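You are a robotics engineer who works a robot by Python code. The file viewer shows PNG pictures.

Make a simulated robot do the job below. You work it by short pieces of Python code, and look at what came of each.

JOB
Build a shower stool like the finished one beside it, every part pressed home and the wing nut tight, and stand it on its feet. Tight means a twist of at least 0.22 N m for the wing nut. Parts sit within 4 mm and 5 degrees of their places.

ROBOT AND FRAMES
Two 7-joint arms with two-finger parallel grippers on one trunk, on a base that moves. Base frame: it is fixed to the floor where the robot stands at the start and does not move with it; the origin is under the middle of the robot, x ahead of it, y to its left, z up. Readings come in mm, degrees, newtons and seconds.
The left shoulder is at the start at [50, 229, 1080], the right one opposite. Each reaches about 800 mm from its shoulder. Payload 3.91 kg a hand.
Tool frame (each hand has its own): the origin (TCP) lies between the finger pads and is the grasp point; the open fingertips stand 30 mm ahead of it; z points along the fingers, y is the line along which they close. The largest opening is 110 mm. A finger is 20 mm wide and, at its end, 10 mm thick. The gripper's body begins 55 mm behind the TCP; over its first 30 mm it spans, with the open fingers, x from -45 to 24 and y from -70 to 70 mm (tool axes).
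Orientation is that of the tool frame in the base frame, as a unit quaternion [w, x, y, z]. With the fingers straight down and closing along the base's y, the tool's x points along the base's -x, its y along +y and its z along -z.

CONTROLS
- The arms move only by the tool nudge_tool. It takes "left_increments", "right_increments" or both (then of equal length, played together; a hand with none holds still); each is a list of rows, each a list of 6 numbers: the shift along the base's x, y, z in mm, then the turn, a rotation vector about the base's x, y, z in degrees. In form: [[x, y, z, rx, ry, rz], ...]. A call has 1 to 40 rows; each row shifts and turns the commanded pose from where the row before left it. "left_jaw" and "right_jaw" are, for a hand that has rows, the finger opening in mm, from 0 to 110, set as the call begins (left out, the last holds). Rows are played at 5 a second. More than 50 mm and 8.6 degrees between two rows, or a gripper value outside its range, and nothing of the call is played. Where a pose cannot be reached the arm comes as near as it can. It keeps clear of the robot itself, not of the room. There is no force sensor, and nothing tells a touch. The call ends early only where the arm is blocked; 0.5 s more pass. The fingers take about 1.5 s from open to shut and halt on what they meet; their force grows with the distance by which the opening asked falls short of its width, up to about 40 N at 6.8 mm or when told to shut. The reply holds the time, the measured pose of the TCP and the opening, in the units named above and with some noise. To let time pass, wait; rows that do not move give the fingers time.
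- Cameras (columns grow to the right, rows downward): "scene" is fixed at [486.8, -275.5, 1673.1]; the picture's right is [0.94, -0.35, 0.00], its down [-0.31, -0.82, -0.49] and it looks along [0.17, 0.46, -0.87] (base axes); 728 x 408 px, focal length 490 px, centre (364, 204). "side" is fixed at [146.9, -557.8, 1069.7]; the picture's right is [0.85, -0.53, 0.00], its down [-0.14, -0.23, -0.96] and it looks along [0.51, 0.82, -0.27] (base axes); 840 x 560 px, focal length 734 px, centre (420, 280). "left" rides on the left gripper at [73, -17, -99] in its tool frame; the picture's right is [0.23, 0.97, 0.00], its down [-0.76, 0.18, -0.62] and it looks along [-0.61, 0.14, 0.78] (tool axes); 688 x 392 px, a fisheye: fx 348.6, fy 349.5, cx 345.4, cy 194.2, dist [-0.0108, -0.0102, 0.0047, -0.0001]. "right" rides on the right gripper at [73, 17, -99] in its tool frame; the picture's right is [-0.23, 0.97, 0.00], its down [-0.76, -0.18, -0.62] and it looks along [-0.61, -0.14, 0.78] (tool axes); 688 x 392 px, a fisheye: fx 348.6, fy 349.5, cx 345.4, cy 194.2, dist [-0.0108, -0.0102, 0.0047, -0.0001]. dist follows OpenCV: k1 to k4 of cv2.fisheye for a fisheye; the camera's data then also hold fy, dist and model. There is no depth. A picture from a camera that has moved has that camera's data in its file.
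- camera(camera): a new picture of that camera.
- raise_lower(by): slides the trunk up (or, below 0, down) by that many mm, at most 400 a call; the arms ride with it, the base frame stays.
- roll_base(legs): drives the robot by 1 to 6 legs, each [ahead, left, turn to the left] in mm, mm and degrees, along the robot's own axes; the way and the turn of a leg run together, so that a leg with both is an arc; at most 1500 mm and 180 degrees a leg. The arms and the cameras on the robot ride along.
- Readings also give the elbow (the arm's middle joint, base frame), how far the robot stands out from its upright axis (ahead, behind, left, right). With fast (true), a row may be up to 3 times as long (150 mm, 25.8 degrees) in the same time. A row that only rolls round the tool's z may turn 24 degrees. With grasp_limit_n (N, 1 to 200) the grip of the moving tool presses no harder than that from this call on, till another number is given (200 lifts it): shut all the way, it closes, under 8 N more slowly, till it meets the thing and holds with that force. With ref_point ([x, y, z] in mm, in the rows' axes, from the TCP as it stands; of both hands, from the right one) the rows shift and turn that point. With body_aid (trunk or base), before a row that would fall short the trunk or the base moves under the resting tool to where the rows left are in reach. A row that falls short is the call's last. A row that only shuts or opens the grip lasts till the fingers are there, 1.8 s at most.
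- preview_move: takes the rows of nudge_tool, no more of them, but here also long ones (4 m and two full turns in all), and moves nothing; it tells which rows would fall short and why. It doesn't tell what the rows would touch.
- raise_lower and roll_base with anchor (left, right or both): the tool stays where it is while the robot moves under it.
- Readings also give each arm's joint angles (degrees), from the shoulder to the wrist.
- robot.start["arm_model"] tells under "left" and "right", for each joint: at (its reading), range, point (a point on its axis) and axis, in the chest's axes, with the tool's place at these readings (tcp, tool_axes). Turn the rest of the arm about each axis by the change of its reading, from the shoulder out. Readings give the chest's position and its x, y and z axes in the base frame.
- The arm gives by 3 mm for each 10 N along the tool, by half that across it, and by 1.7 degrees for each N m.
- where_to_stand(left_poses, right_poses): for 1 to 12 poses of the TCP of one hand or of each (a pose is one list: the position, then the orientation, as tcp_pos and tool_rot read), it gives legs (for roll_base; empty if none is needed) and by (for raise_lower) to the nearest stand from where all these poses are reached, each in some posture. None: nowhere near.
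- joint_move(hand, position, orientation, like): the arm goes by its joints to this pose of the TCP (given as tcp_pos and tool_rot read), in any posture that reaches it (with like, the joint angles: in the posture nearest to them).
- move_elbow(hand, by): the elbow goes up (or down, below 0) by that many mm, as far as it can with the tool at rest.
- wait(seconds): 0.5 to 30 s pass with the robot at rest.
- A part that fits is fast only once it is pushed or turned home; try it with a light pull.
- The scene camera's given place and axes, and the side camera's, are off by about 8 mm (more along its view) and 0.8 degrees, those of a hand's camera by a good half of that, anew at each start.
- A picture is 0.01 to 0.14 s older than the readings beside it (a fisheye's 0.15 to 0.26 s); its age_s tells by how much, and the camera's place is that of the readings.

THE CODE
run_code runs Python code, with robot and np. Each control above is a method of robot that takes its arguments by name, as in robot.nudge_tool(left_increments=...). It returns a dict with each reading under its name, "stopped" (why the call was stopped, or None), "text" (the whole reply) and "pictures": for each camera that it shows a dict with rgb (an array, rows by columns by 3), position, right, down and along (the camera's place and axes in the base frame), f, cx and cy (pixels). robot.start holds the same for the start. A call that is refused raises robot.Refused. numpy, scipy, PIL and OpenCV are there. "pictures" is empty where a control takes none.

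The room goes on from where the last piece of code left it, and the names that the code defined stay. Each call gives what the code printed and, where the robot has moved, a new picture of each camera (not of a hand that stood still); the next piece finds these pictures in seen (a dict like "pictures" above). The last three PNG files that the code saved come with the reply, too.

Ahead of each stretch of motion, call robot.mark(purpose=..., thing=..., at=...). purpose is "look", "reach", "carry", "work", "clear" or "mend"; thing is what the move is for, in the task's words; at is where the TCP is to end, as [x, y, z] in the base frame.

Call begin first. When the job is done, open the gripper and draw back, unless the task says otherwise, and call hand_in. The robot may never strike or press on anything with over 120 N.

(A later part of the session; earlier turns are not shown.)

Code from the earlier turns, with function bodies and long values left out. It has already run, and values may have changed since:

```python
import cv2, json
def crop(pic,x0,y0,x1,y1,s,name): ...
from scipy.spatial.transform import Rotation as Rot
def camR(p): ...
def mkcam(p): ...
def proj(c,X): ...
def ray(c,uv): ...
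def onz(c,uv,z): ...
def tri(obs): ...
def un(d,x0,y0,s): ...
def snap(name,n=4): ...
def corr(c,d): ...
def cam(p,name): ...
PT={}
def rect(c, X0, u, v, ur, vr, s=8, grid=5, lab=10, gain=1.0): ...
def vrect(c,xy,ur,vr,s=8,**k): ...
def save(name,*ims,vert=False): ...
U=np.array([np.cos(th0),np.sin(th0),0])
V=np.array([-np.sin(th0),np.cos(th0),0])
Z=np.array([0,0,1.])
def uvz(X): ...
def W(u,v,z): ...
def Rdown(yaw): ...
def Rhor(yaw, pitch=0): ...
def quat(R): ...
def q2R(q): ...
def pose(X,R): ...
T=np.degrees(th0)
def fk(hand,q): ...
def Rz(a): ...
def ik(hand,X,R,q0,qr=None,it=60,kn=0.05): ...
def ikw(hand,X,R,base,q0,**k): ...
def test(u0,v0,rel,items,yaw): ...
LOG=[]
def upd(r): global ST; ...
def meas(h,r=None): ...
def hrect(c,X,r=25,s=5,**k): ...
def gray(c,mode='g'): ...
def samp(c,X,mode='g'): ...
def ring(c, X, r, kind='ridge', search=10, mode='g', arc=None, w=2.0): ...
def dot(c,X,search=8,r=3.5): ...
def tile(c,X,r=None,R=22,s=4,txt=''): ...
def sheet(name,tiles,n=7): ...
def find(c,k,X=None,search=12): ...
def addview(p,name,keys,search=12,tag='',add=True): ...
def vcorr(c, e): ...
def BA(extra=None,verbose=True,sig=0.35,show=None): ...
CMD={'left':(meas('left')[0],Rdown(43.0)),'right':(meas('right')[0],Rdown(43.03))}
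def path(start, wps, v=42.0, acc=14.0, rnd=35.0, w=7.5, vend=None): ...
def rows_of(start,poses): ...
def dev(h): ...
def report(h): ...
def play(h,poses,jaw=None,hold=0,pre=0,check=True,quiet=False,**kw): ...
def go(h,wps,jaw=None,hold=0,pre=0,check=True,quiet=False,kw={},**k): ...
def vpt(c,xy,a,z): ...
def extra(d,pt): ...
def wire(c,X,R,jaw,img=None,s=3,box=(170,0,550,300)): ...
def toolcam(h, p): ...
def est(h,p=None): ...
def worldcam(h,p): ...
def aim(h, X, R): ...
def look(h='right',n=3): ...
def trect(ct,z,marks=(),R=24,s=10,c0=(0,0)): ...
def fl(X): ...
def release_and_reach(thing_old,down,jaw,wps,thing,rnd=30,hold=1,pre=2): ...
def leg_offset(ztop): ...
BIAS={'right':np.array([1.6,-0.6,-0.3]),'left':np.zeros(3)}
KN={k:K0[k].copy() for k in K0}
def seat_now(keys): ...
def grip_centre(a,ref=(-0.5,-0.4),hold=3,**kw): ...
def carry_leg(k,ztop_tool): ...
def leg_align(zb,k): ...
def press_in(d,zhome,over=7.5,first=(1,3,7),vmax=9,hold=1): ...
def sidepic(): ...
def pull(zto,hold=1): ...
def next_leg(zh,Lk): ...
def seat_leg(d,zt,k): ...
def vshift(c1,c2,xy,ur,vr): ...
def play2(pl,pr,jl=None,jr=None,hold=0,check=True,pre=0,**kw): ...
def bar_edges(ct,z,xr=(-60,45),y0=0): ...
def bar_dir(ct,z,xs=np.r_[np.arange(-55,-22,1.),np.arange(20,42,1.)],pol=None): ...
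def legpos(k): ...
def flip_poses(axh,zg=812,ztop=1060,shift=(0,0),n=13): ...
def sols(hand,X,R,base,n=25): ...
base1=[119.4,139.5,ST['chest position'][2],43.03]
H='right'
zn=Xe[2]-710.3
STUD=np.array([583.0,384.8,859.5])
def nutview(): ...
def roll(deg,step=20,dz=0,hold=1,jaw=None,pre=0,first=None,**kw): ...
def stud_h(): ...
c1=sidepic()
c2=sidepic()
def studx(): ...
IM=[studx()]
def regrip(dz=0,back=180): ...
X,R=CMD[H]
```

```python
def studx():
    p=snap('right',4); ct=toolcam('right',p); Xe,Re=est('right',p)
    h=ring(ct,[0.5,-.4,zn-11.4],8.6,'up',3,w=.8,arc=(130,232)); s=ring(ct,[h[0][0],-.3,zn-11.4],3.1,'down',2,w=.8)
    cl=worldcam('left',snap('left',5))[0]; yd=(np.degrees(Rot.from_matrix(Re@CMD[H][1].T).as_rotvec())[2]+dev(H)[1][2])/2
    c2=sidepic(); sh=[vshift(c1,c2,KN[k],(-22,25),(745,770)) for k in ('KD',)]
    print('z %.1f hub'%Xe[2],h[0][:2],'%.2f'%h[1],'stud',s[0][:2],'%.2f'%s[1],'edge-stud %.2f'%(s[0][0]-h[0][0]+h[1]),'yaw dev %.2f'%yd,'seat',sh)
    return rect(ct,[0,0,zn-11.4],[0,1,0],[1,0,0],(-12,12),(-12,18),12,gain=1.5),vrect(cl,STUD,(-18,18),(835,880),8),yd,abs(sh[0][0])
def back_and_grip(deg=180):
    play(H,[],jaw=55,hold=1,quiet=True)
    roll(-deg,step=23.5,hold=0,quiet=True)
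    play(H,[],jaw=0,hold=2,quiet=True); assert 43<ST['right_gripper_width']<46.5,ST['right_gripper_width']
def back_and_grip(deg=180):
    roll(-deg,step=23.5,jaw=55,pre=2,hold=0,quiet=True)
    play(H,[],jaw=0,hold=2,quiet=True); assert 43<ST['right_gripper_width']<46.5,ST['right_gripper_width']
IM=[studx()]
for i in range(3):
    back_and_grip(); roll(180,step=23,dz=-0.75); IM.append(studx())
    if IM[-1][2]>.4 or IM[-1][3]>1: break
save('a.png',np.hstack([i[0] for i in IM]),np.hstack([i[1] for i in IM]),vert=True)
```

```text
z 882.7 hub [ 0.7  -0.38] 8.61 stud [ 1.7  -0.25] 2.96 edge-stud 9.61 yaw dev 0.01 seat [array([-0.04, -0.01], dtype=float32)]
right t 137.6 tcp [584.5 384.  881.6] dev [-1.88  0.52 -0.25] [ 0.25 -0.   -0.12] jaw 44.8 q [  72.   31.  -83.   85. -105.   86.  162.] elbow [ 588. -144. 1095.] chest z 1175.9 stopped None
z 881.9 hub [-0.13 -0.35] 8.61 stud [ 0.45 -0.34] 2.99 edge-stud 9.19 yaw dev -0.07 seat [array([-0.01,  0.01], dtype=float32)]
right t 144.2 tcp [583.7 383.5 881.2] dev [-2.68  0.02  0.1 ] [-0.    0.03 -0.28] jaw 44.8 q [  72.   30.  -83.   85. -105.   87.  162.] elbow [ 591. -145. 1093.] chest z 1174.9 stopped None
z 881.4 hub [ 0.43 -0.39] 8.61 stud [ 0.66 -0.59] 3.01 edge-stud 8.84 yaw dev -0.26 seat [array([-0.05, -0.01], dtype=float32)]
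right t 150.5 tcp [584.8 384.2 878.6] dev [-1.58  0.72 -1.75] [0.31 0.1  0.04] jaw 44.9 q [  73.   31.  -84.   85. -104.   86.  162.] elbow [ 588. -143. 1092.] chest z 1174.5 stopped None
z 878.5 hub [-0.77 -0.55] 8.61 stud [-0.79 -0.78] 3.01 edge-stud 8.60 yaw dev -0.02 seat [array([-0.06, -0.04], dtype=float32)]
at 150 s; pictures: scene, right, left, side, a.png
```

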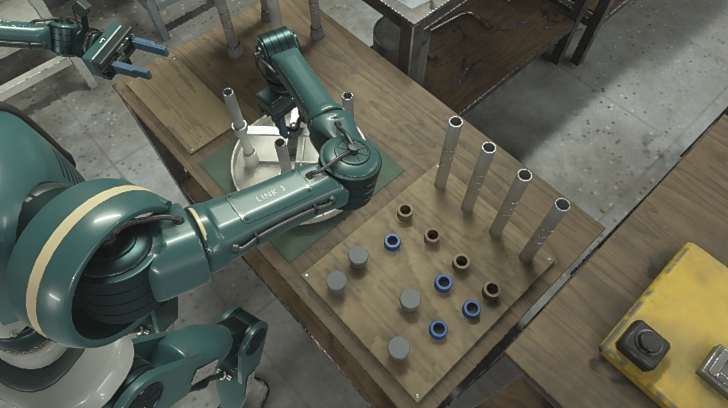

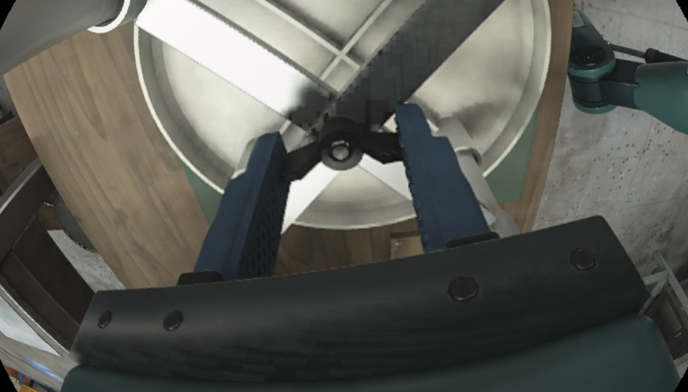

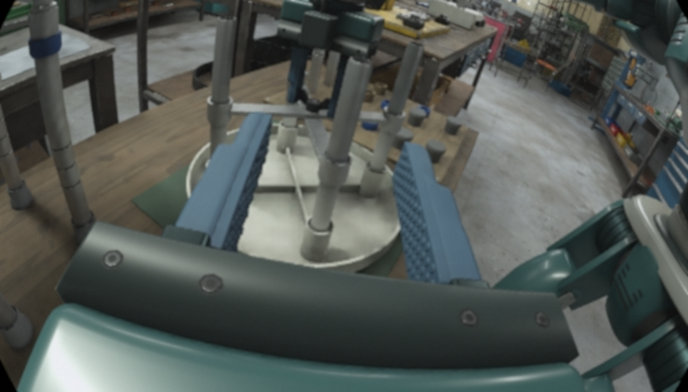

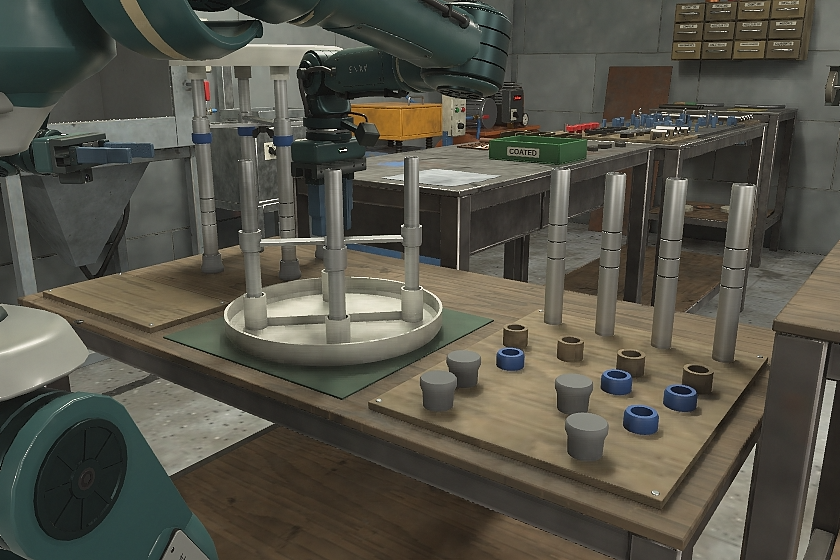

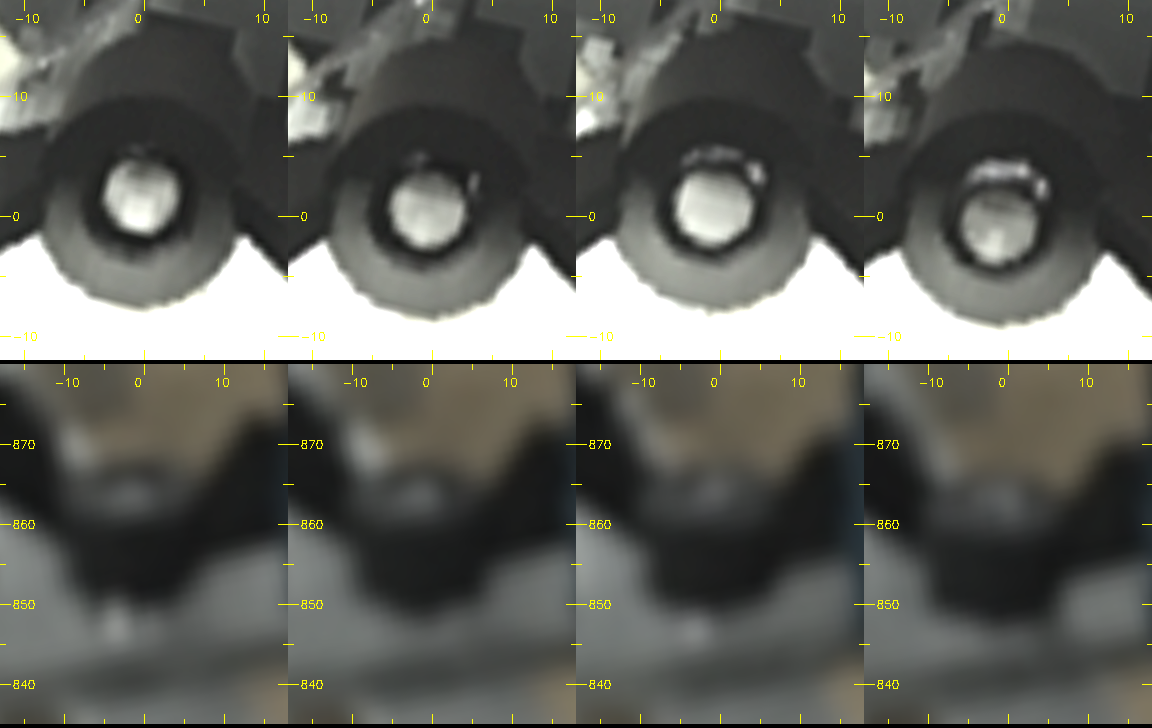

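```python
IM=[IM[-1]]
for i in range(2):
    X,R=CMD[H]
    play(H,[(np.r_[X[:2],882.0],R)],jaw=55,hold=0,quiet=True)
    roll(-180,step=23.5,hold=0,quiet=True)
    play(H,[],jaw=0,hold=2,quiet=True); assert 43<ST['right_gripper_width']<46.5
    roll(180,step=23,dz=-0.8); IM.append(studx())
    if IM[-1][2]>.4 or IM[-1][3]>1: break
save('a.png',np.hstack([i[0] for i in IM]),np.hstack([i[1] for i in IM]),vert=True)
```

```text
right t 157.0 tcp [583.2 384.1 881.5] dev [-3.18  0.62  0.3 ] [ 0.09 -0.03  0.04] jaw 45.0 q [  73.   31.  -84.   85. -104.   86.  162.] elbow [ 592. -147. 1097.] chest z 1172.7 stopped None
z 881.3 hub [ 2.1  -0.17] 8.61 stud [ 1.49 -0.5 ] 2.88 edge-stud 8.00 yaw dev -0.02 seat [array([-0.07, -0.01], dtype=float32)]
right t 163.1 tcp [583.6 383.4 881.8] dev [-2.78 -0.08  0.6 ] [ 0.22 -0.26 -0.12] jaw 44.5 q [  73.   31.  -83.   86. -105.   87.  162.] elbow [ 589. -145. 1093.] chest z 1173.4 stopped None
z 881.9 hub [ 1.4  -0.04] 8.61 stud [ 0.4  -0.35] 2.91 edge-stud 7.60 yaw dev -0.10 seat [array([-0.08,  0.01], dtype=float32)]
at 163 s; pictures: scene, side, a.png
```

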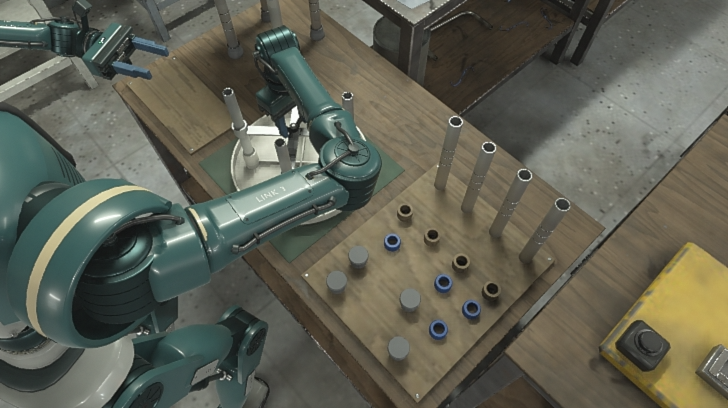

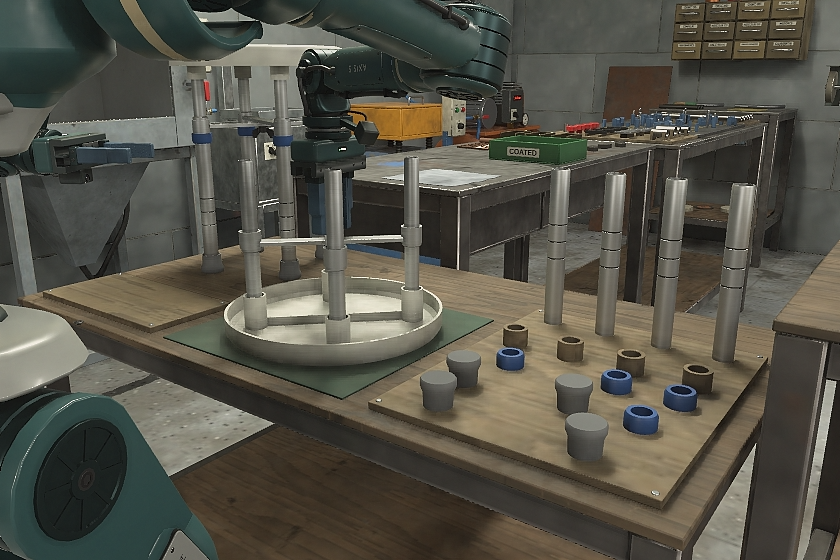

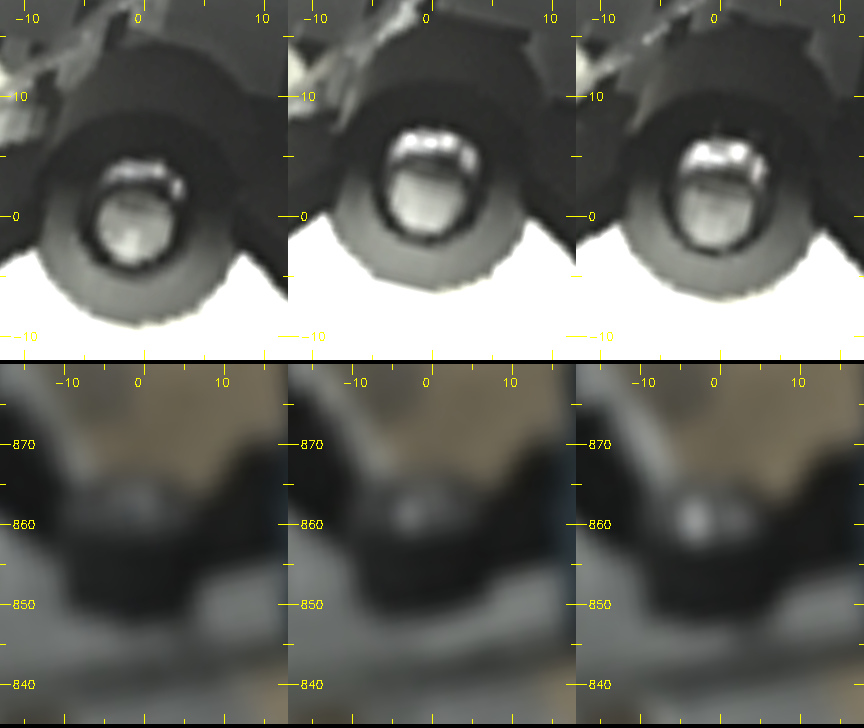

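```python
IM=[IM[-1]]
def regrip():
    X,R=CMD[H]
    play(H,[(np.r_[X[:2],881.5],R)],jaw=55,hold=0,quiet=True)
    roll(-180,step=23.5,hold=0,quiet=True)
    play(H,[],jaw=0,hold=2,quiet=True); assert 43<ST['right_gripper_width']<46.5
def twist():
    Xe,Re=est(H); yd=(np.degrees(Rot.from_matrix(Re@CMD[H][1].T).as_rotvec())[2]+dev(H)[1][2])/2
    c2=sidepic(); sh=vshift(c1,c2,KN['KD'],(-22,25),(745,770)); sl=vshift(c1,c2,KN['KD'],(-18,18),(828,860))
    print('j7',ST['right_joint angles'][6],'z %.1f'%Xe[2],'yaw dev %.2f'%yd,'jaw',ST['right_gripper_width'],'socket',sh,'sleeve',sl)
    return yd>.4 or isinstance(sh,str) or abs(sh[0])>.8
regrip(); tight=False
for i in range(3):
    roll(60,step=20,dz=-.3 if i!=1 else 0,quiet=True); tight=twist()
    if tight: break
IM.append(studx())
save('a.png',np.hstack([i[0] for i in IM]),np.hstack([i[1] for i in IM]),vert=True)
```

```text
j7 42.6 z 881.5 yaw dev 0.60 jaw 44.6 socket [-0.02 -0.05] sleeve [ 0.01 -0.1 ]
z 881.5 hub [ 1.72 -0.13] 8.61 stud [2.47 0.09] 4.25 edge-stud 9.35 yaw dev 0.60 seat [array([-0.02, -0.05], dtype=float32)]
at 168 s; pictures: scene, right, side, a.png
```

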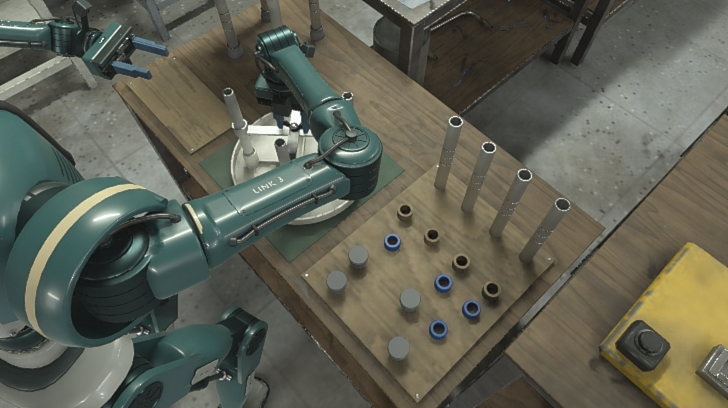

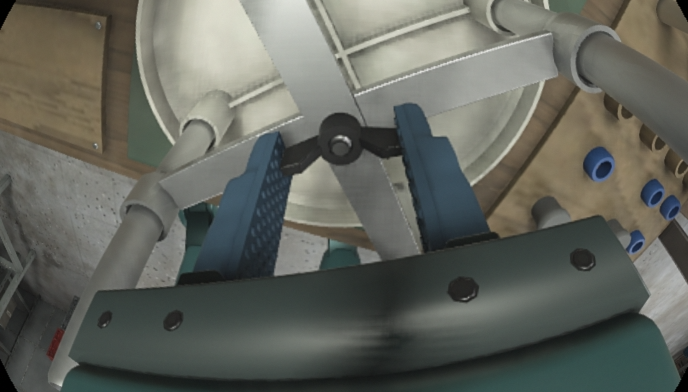

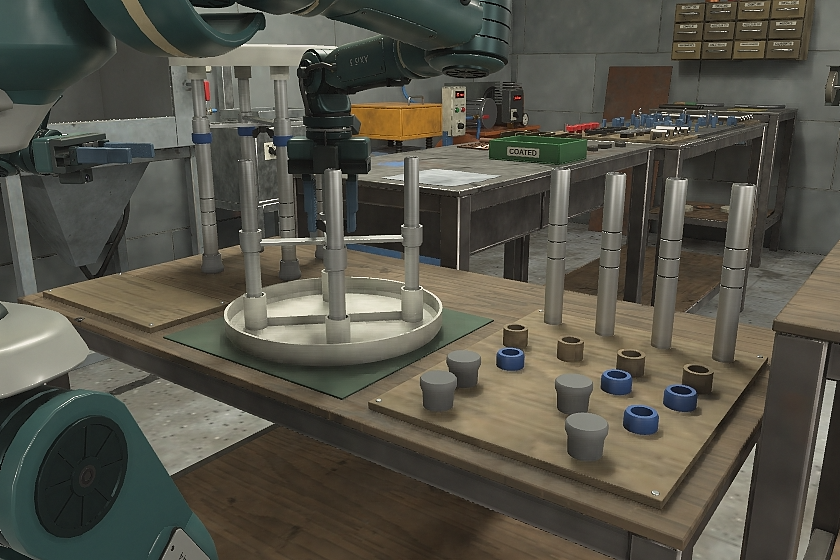

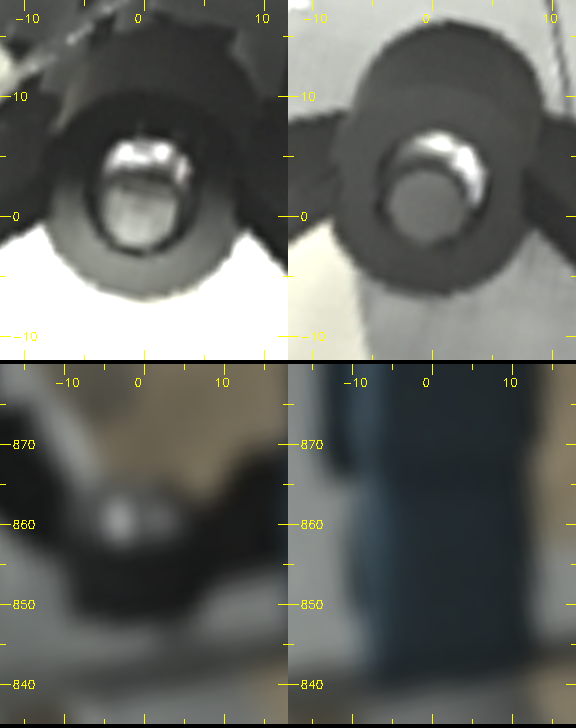

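```python
print(LOG[-1]['right_joint angles'],LOG[-2]['right_joint angles'],LOG[-2]['right_tool_rot'])
roll(8,step=4,hold=2); twist()
p=snap('right',3); ct=toolcam('right',p)
save('a.png',rect(ct,[0,0,zn-11.4],[0,1,0],[1,0,0],(-35,35),(-25,30),10,gain=1.4))
```

```text
[77.4, 30.9, -90.4, 85.2, -100.2, 82.3, 42.6] [78.3, 30.8, -92.1, 85.0, -99.4, 81.3, -16.8] [0.0, 0.538, 0.843, -0.001]
right t 169.4 tcp [583.8 383.2 881.7] dev [-2.58 -0.28  0.5 ] [0.25 0.   1.03] jaw 44.6 q [  77.   31.  -90.   85. -100.   83.   50.] elbow [ 597. -145. 1113.] chest z 1176.2 stopped None
j7 50.3 z 881.1 yaw dev 0.98 jaw 44.6 socket [-0.01 -0.03] sleeve [ 0.05 -0.08]
at 169 s; pictures: scene, right, side, a.png
```

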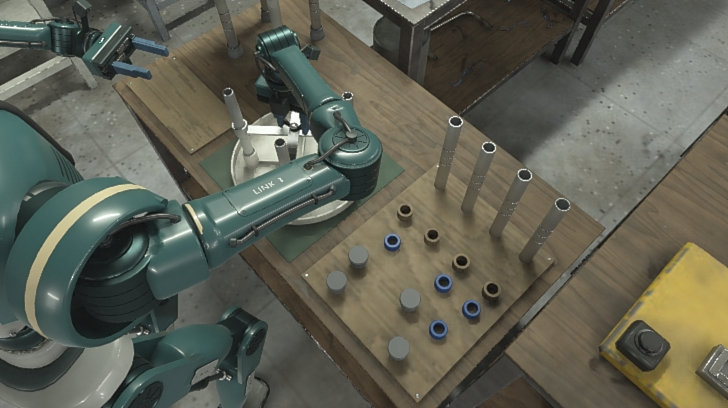

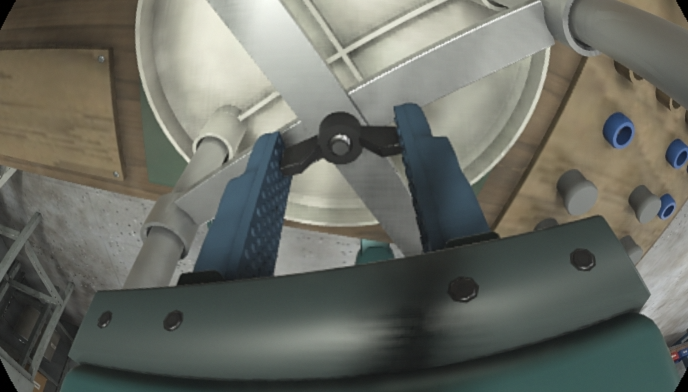

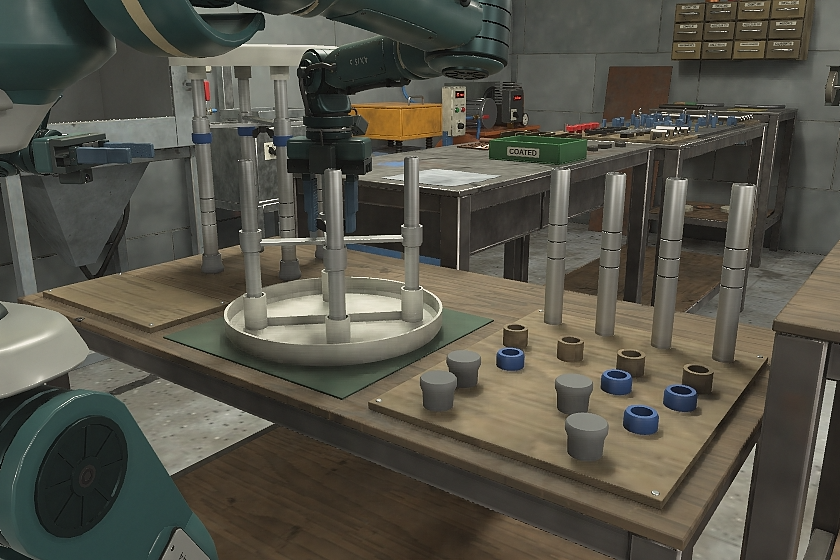

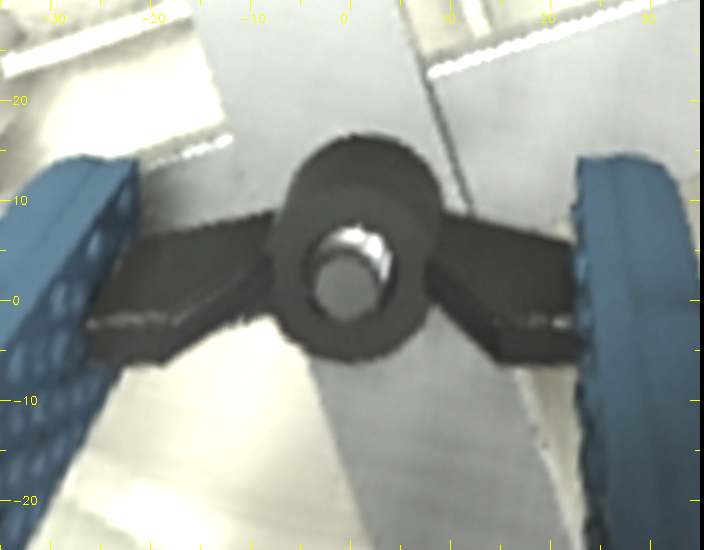

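```python
RC=Rhor(T+22,58); AC=np.array([-4.,0,30])
def tcpA(Aw,R=None): R=RC if R is None else R; return np.array(Aw,float)-R@AC
BIAS[H]=np.array([2.0,0,0.3])
X,R=CMD[H]
robot.mark(purpose='reach',thing='collar',at=fl(tcpA(np.r_[PT['C1'][:2],716])))
cA=lambda k,z: tcpA(np.r_[PT[k][:2],z])+BIAS[H]
go(H,[(np.r_[X[:2],1015],R),(cA('C1',990),RC),(cA('C1',742),RC)],rnd=[35,90],jaw=53,pre=2,hold=1)
def collar_seen(k,z=728.6):
    p,c,Xe,Re=look(H); A=Xe+Re@AC
    a=ring(c,np.r_[A[:2],z],17.6,'down',9,mode='b',w=1.2); b=ring(c,a[0],11.7,'up',2,mode='b',w=1.0)
    print('A',A,'outer',a,'inner',b)
    im=rect(c,a[0],-V,U,(-30,30),(-30,30),8).copy(); cv2.circle(im,(240,240),int(a[1]*8),(255,0,0),1)
    q=(b[0]-a[0]); cv2.circle(im,(int(240-q@V*8),int(240-q@U*8)),int(b[1]*8),(255,255,0),1)
    return A,a,b,im
A,a,b,im=collar_seen('C1'); save('a.png',im)
```

```text
right t 174.5 tcp [693.4 109.6 767.1] dev [-2.25  1.   -2.76] [ 0.04 -0.04  0.35] jaw 52.6 q [  58.   80. -104.  106. -154.   28.   68.] elbow [ 459. -369. 1133.] chest z 1176.5 stopped None
est [692.73 109.93 768.2 ] tilt [ 0.02 -0.    0.32]
A [701.69 118.66 740.64] outer (array([703.99, 119.16, 728.6 ]), np.float64(17.269612623041493), np.float64(0.09785751560132283), np.float64(1.0)) inner (array([703.71, 119.63, 728.6 ]), np.float64(11.350697730916878), np.float64(0.09532078889601792), np.float64(1.0))
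at 175 s; pictures: scene, right, side, a.png
```

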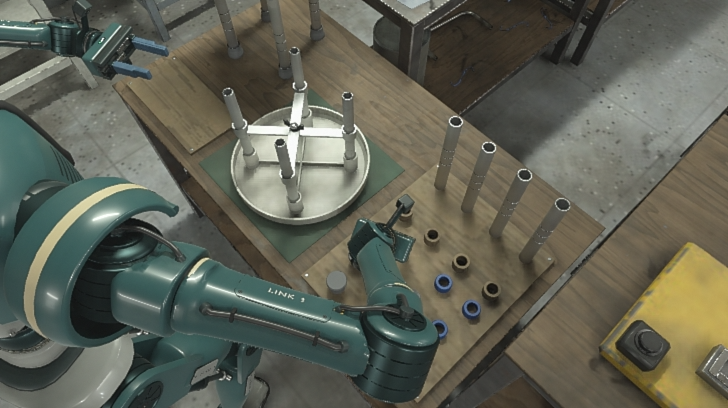

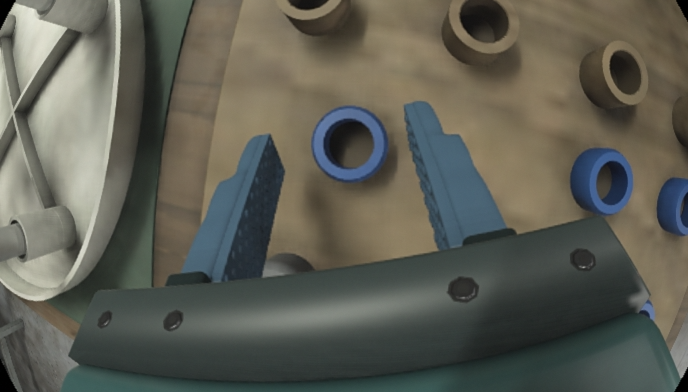

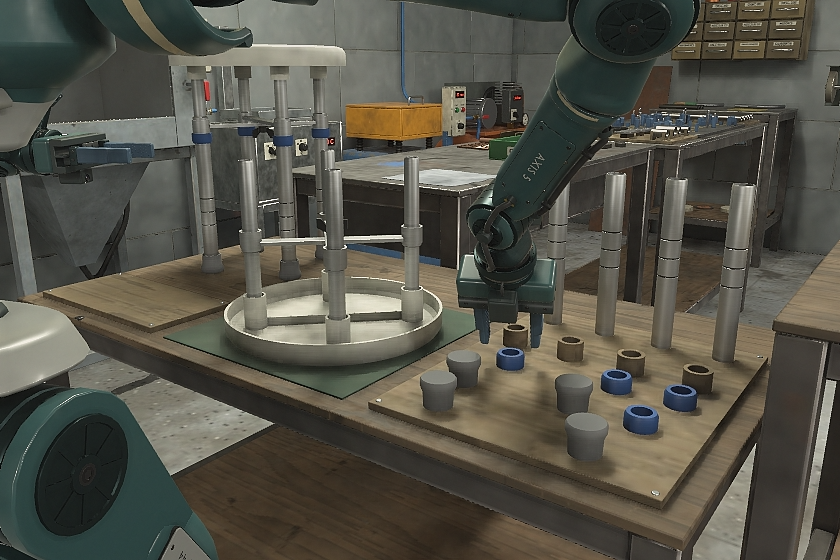

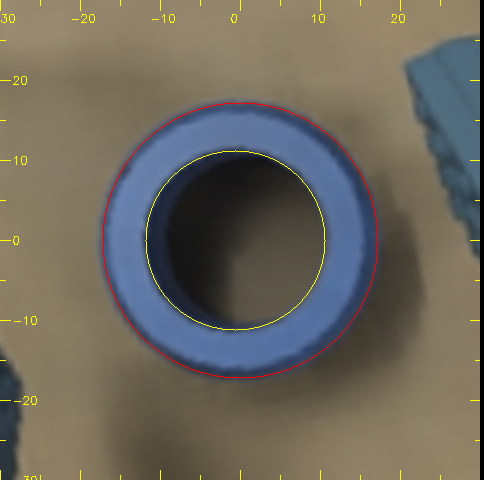

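```python
def pick_collar(A,b):
    X,R=CMD[H]; d=b[0]-A; d[2]=716.3-A[2]
    play(H,[(X+d*[1,1,.25],R),(X+d*[1,1,.65],R),(X+d*[1,1,.92],R),(X+d,R)],quiet=True)
    Xe,Re=est(H); A=Xe+Re@AC; print('A',A); assert 713.6<A[2]<719
    play(H,[],jaw=0,hold=2)
    assert 32<ST['right_gripper_width']<37
    p,c,Xe,Re=look(H); b=ring(c,np.r_[A[:2],728.6],11.4,'up',4,mode='b',w=1.0); top=Re.T@(b[0]-Xe); up=Re.T@Z
    print('collar top in tool',top,b[1:]); return top,up
LEG={k:legpos(k) for k in ('KA','KB','KC','KD')}; print(LEG)
def collar_over(k,top,up,Rk=None):
    Rk=RC if Rk is None else Rk
    X,R=CMD[H]; bot=top-18.3*up
    at=lambda z: np.r_[LEG[k][:2],z]-Rk@bot+BIAS[H]
    robot.mark(purpose='carry',thing='collar',at=fl(at(855)))
    go(H,[(np.r_[X[:2],990],R),(at(985),Rk),(at(961),Rk)],rnd=[130,18],hold=2)
    return collar_align(top,up)
def collar_align(top,up):
    p,c,Xe,Re=look(H); tw=Xe+Re@top; u_=Re@up
    b=ring(c,tw,11.4,'up',2,mode='b',w=1.0); bot=b[0]-18.3*u_
    l=ring(c,np.r_[bot[:2],954.6],8.9,'up',5,w=.8)
    print('collar top',b,'bottom',bot,'leg',l); d=np.r_[(l[0]-bot)[:2],0]; print('shift',d)
    im=rect(c,np.r_[bot[:2],954.6],-V,U,(-22,22),(-22,22),12,gain=1.3).copy(); cv2.circle(im,(int(264-d@V*12),int(264-d@U*12)),int(l[1]*12),(255,0,0),1); cv2.drawMarker(im,(264,264),(255,255,0),cv2.MARKER_CROSS,10)
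    cl=worldcam('left',snap('left',3))[0]
    save('a.png',im,vrect(sidepic(),l[0],(-28,28),(935,995),8),vrect(cl,l[0],(-28,28),(935,995),8))
    return d,bot
top,up=pick_collar(A,b)
d,bot=collar_over('KB',top,up)
```

```text
{'KA': array([476.22, 431.09,   0.  ]), 'KB': array([629.09, 491.38,   0.  ]), 'KC': array([689.38, 338.51,   0.  ]), 'KD': array([536.51, 278.22,   0.  ])}
A [704.15 117.86 718.44]
right t 176.7 tcp [694.2 109.4 746.3] dev [-3.47 -0.17  0.78] [ 0.04 -0.04  0.35] jaw 33.8 q [  54.   77. -103.  103. -159.   26.   73.] elbow [ 466. -366. 1122.] chest z 1176.6 stopped None
est [694.74 109.42 746.1 ] tilt [ 0.06 -0.02  0.34]
collar top in tool [ 2.23 -0.37 22.05] (np.float64(11.533589625885318), np.float64(0.0900920367335587), np.float64(1.0))
right t 180.8 tcp [619.7 482.  995.8] dev [-1.87  0.28 -1.31] [ 0.04 -0.04  0.35] jaw 33.7 q [  86.   26.  -87.   88. -123.   75.   64.] elbow [ 600. -113. 1152.] chest z 1176.0 stopped None
est [619.47 481.49 995.69] tilt [ 0.06 -0.09  0.3 ]
collar top (array([629.03, 491.27, 978.2 ]), np.float64(11.543106991369575), np.float64(0.09742819881253162), np.float64(0.9444444444444444)) bottom [629.05 491.27 959.9 ] leg (array([631.3 , 491.62, 954.6 ]), np.float64(9.449645011171995), np.float64(0.21288379133184776), np.float64(0.9722222222222222))
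shift [2.25 0.35 0.  ]
at 181 s; pictures: scene, right, side, a.png
```

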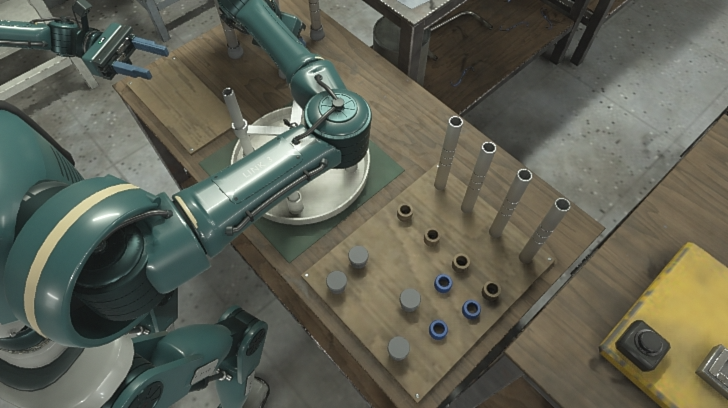

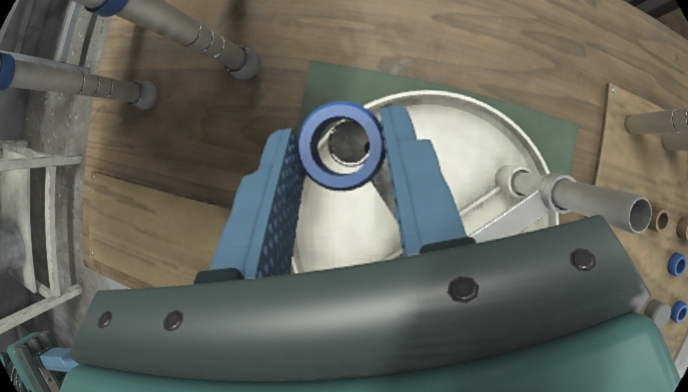

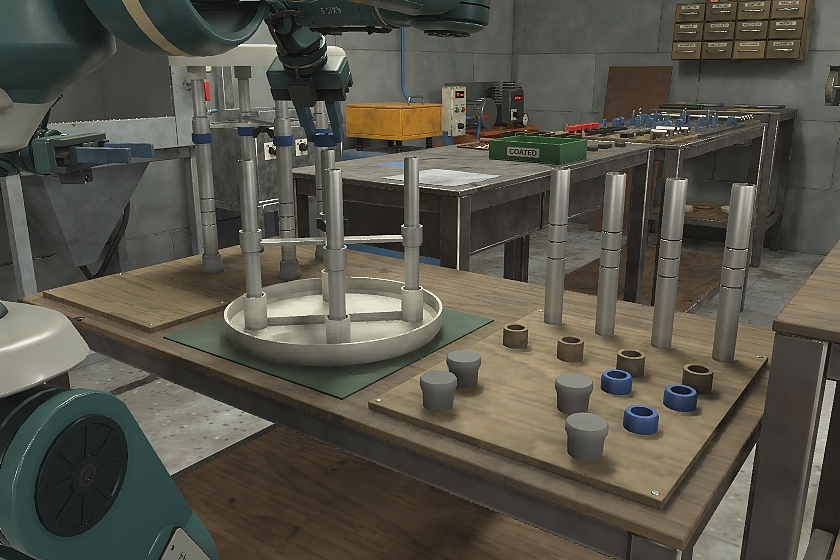

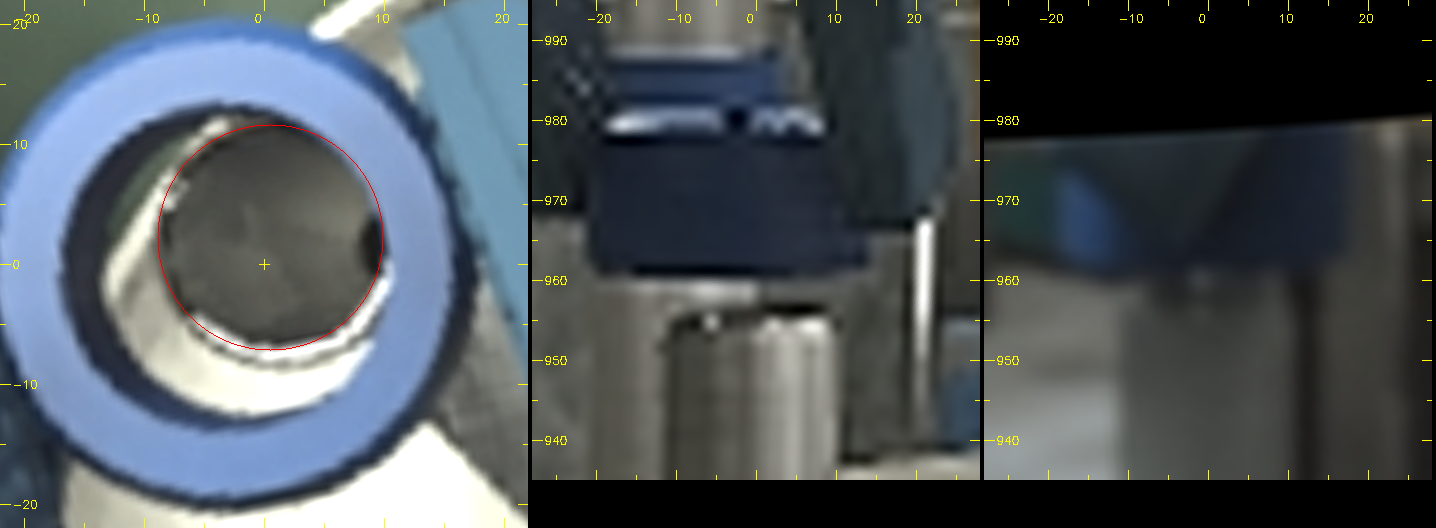

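```python
def collar_start(d,bot):
    X,R=CMD[H]; X1=X+d; g=bot[2]-954.6; z0=est(H)[0][2]; tot=g+8
    play(H,[(X1-[0,0,q],R) for q in (0.3,g*.4,g,g+3,g+6,tot)],hold=1)
    dz=z0-est(H)[0][2]; print('went down',dz,'of',tot); return dz>tot-3
print(collar_start(np.array([2.5,0.15,0]),bot))
save('a.png',vrect(sidepic(),LEG['KB'],(-28,28),(925,985),8))
```

```text
right t 182.4 tcp [621.9 481.2 982.1] dev [-2.17 -0.67 -1.71] [-0.03 -0.07  0.22] jaw 33.7 q [  84.   26.  -88.   87. -124.   74.   64.] elbow [ 599. -116. 1147.] chest z 1176.0 stopped None
went down 13.743727614246609 of 13.301175079496488
True
at 182 s; pictures: scene, right, side, a.png
```

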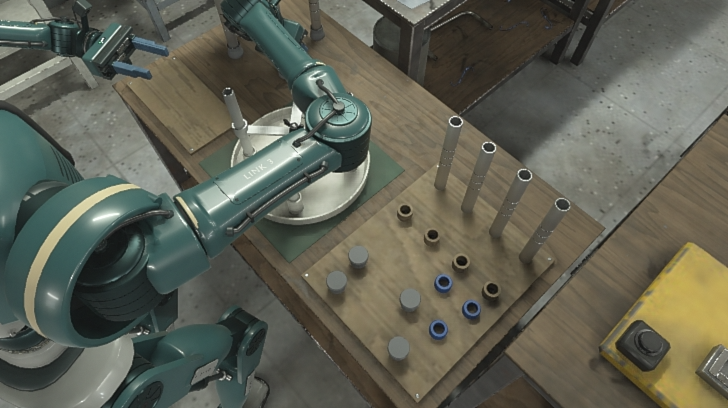

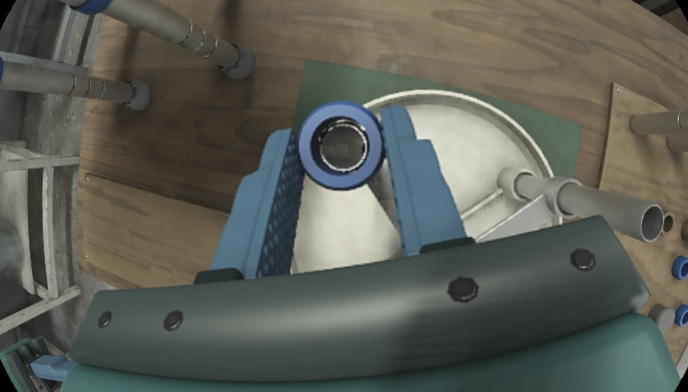

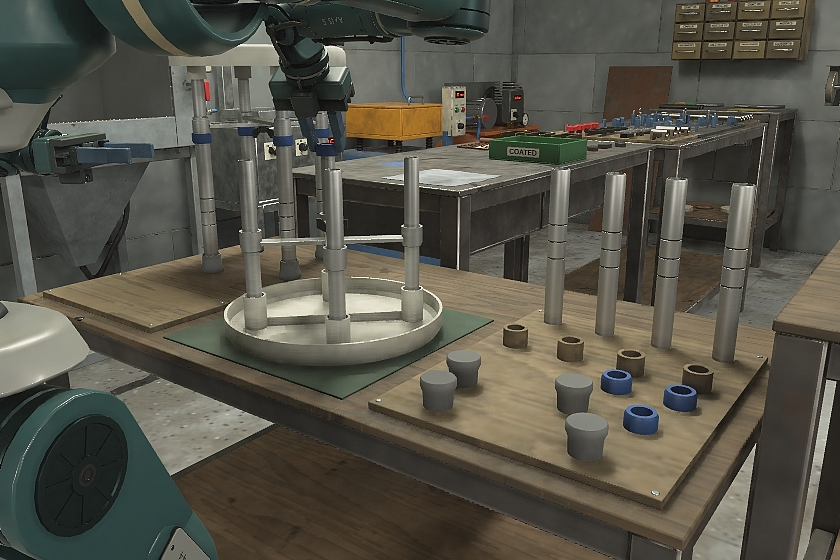

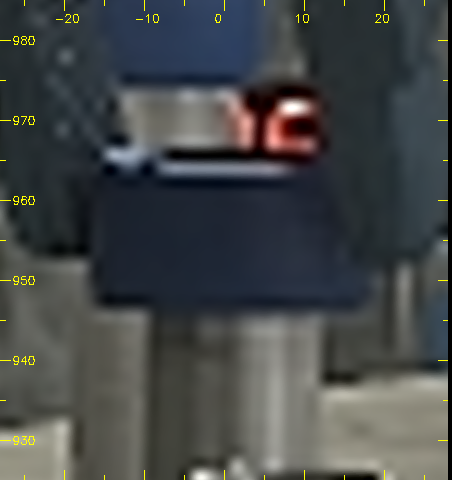

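```python
def slide_home(zh,over=7,v=18):
    X,R=CMD[H]; off=X[2]-est(H)[0][2]; zt=zh+off; n=int(np.ceil((X[2]-zt-12)/v))
    zs_=list(np.linspace(X[2],zt+12,n+2)[1:]); zs_=[(X[2]+zs_[0])/2]+zs_+[zt+6,zt+2,zt-2,zt-(over+2)/2-0.5,zt-over]
    play(H,[(np.r_[X[:2],z],R) for z in zs_],hold=1); Xe=est(H)[0]; print('home expected',zh,'at',Xe[2],'give',Xe[2]+off-CMD[H][0][2]); return Xe[2],off
def pulltest(z,off,k,up_=4.5,zr=(745,770)):
    c1=sidepic(); l1=worldcam('left',snap('left',3))[0]
    pull(z+off+up_); z2=est(H)[0][2]; c2=sidepic(); l2=dict(l1); l2['rgb']=snap('left',3)['rgb']; l2.pop('_g',None)
    print('hand rose %.1f'%(z2-z),'sockets',{q:vshift(c1,c2,LEG[q],(-22,22),zr) for q in ('KA','KC','KD')},'leg top',vshift(c1,c2,LEG['KB'],(-14,2),(945,962)))
    return c1,c2,l1,l2
robot.mark(purpose='work',thing='collar',at=fl(np.r_[CMD[H][0][:2],890]))
z,off=slide_home(890)
c1,c2,l1,l2=pulltest(z,off,'KB')
save('a.png',*[vrect(c_,LEG['KB'],(-30,30),(745,900),5) for c_ in (l1,l2)])
```

```text
right t 185.1 tcp [621.7 482.2 890.9] dev [-2.37  0.33  6.03] [ 0.17 -0.65  0.34] jaw 33.7 q [  77.   24.  -94.   83. -131.   65.   68.] elbow [ 596. -110. 1107.] chest z 1171.8 stopped None
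home expected 890 at 891.2186125055656 give 8.218612505565602
right t 186.5 tcp [621.6 479.8 892.6] dev [-2.47 -2.07 -4.99] [-0.3   0.41  0.48] jaw 33.7 q [  77.   24.  -94.   83. -130.   65.   67.] elbow [ 596. -110. 1114.] chest z 1179.9 stopped None
hand rose 2.0 sockets {'KA': array([-0.21,  0.96], dtype=float32), 'KC': array([0.17, 1.37], dtype=float32), 'KD': array([-0.06,  0.41], dtype=float32)} leg top [ 0.05 -1.1 ]
at 187 s; pictures: scene, right, left, side, a.png
```

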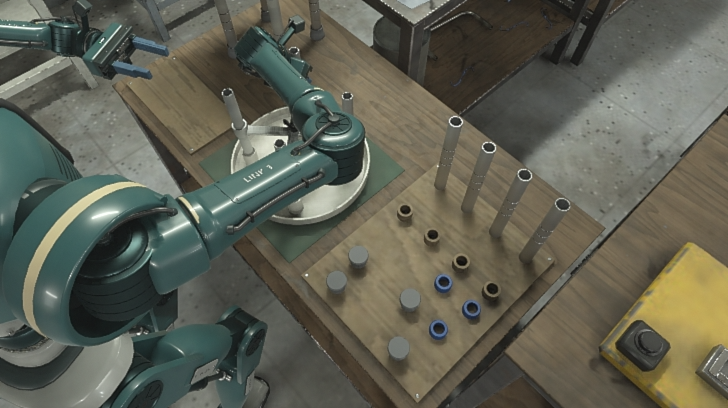

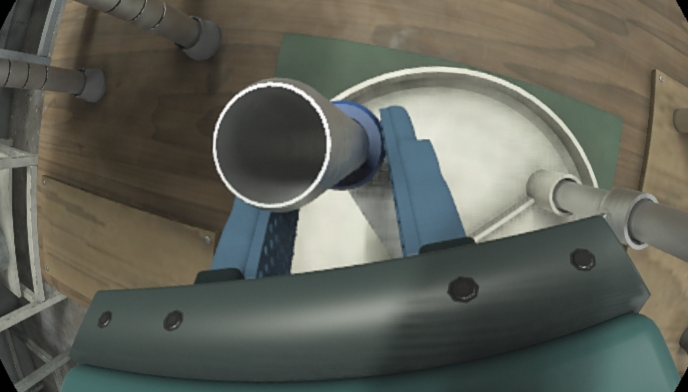

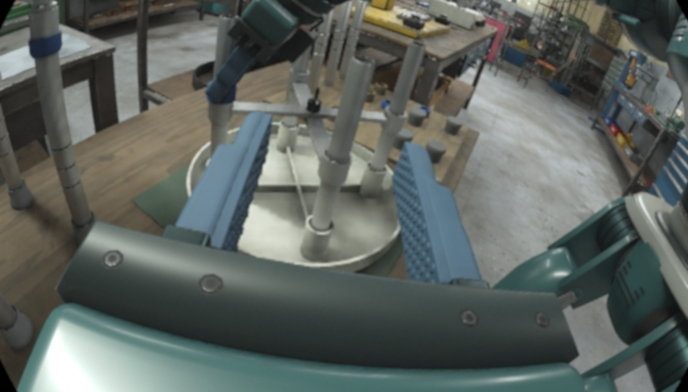

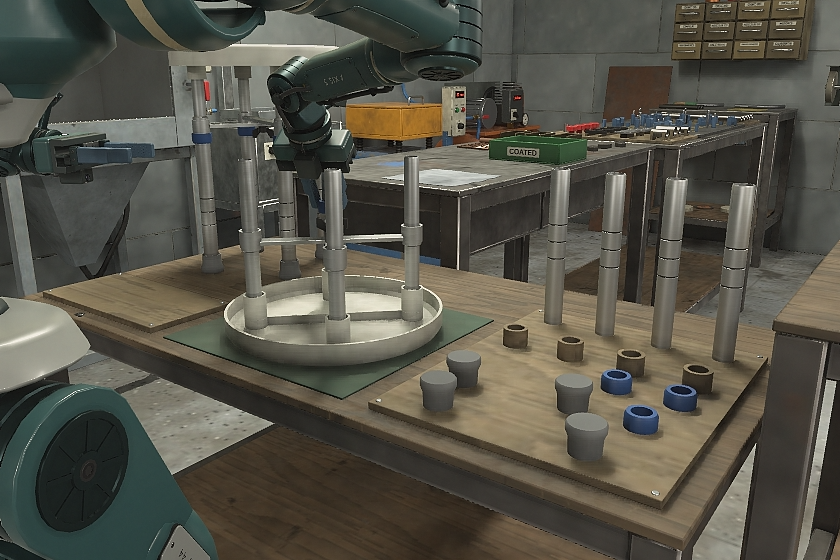

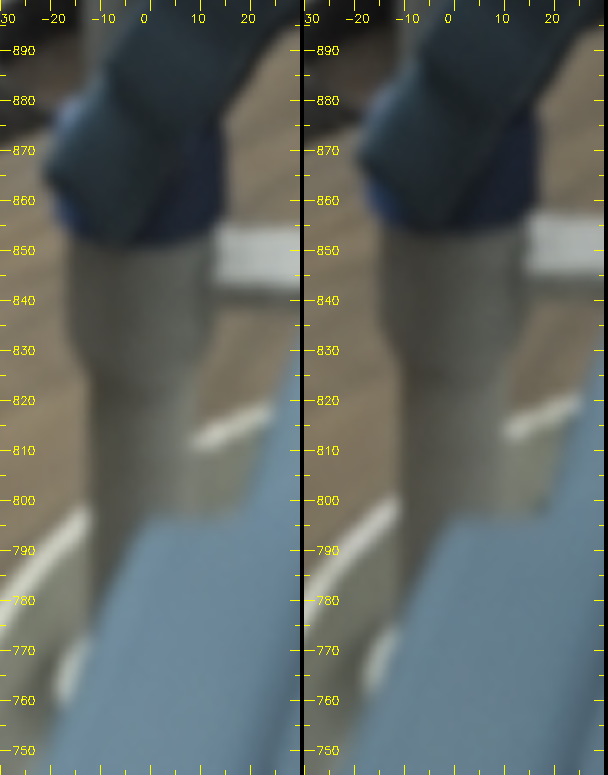

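```python
def setdown(z,off):
    X,R=CMD[H]; play(H,[(np.r_[X[:2],z+off+1.5],R),(np.r_[X[:2],z+off-.7],R)],quiet=True)
def next_collar(k,Rp):
    X,R=CMD[H]
    cA=lambda z: tcpA(np.r_[PT[k][:2],z],Rp)+BIAS[H]
    robot.mark(purpose='reach',thing='collar',at=fl(cA(716)))
    go(H,[(np.r_[X[:2],1022],R),(cA(985),Rp),(cA(740),Rp)],rnd=[30,110],jaw=51,pre=2,hold=1)
    return collar_seen(k)
for k,th in (('C2',-15),('C3',-22),('C4',-22)):
    Rp=Rhor(T+th,58); print(k,np.round(ikw('right',tcpA(np.r_[PT[k][:2],716],Rp),Rp,base1,[54,77,-103,103,-140,26,73])[0]))
setdown(z,off)
A,a,b,im=next_collar('C2',Rhor(T-18,58))
assert b[3]>.8 and np.abs(b[0]-A)[:2].max()<6
top,up=pick_collar(A,b)
d,bot=collar_over('KC',top,up,Rhor(T+5,58))
```

```text
C2 [  41.   82.  -91.   96. -157.   35.   99.]
C3 [  44.   85.  -97.   89. -153.   28.  100.]
C4 [  49.   91. -110.  104. -164.   34.  121.]
right t 193.2 tcp [750.9  -7.2 765.6] dev [-2.81 -0.53 -2.26] [0.2  0.18 0.  ] jaw 51.5 q [  61.   84. -110.   99. -155.   38.  102.] elbow [ 446. -380. 1152.] chest z 1182.4 stopped None
est [751.28  -6.3  765.36] tilt [ 0.24  0.22 -0.07]
A [763.65  -5.35 737.75] outer (array([766.42,  -5.82, 728.6 ]), np.float64(17.281676900937487), np.float64(0.10446818205454989), np.float64(1.0)) inner (array([766.46,  -5.22, 728.6 ]), np.float64(11.44288257711399), np.float64(0.09317300512324955), np.float64(1.0))
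A [765.69  -5.84 717.03]
right t 195.1 tcp [754.   -8.1 744.9] dev [-2.51 -1.56 -1.51] [ 0.22  0.29 -0.11] jaw 33.3 q [  58.   81. -110.   96. -158.   36.  105.] elbow [ 452. -371. 1140.] chest z 1182.4 stopped None
est [753.45  -7.07 744.9 ] tilt [ 0.17  0.26 -0.12]
collar top in tool [ 2.8  -0.22 20.9 ] (np.float64(11.468045898435507), np.float64(0.09304027566377648), np.float64(0.9166666666666666))
right t 199.0 tcp [675.1 331.1 995.5] dev [-4.29 -1.14 -0.34] [-0.14 -0.13  0.14] jaw 33.3 q [  87.   50.  -90.  108. -124.   80.   77.] elbow [ 573. -241. 1168.] chest z 1180.5 stopped None
est [674.08 331.5  995.23] tilt [-0.14 -0.04  0.18]
collar top (array([686.02, 337.77, 978.98]), np.float64(11.477146163289794), np.float64(0.07566709128112592), np.float64(1.0)) bottom [686.13 337.71 960.68] leg (array([689.9 , 339.25, 954.6 ]), np.float64(9.248384702759237), np.float64(0.28491560383261927), np.float64(0.9166666666666666))
shift [3.77 1.54 0.  ]
at 199 s; pictures: scene, right, left, side, a.png
```

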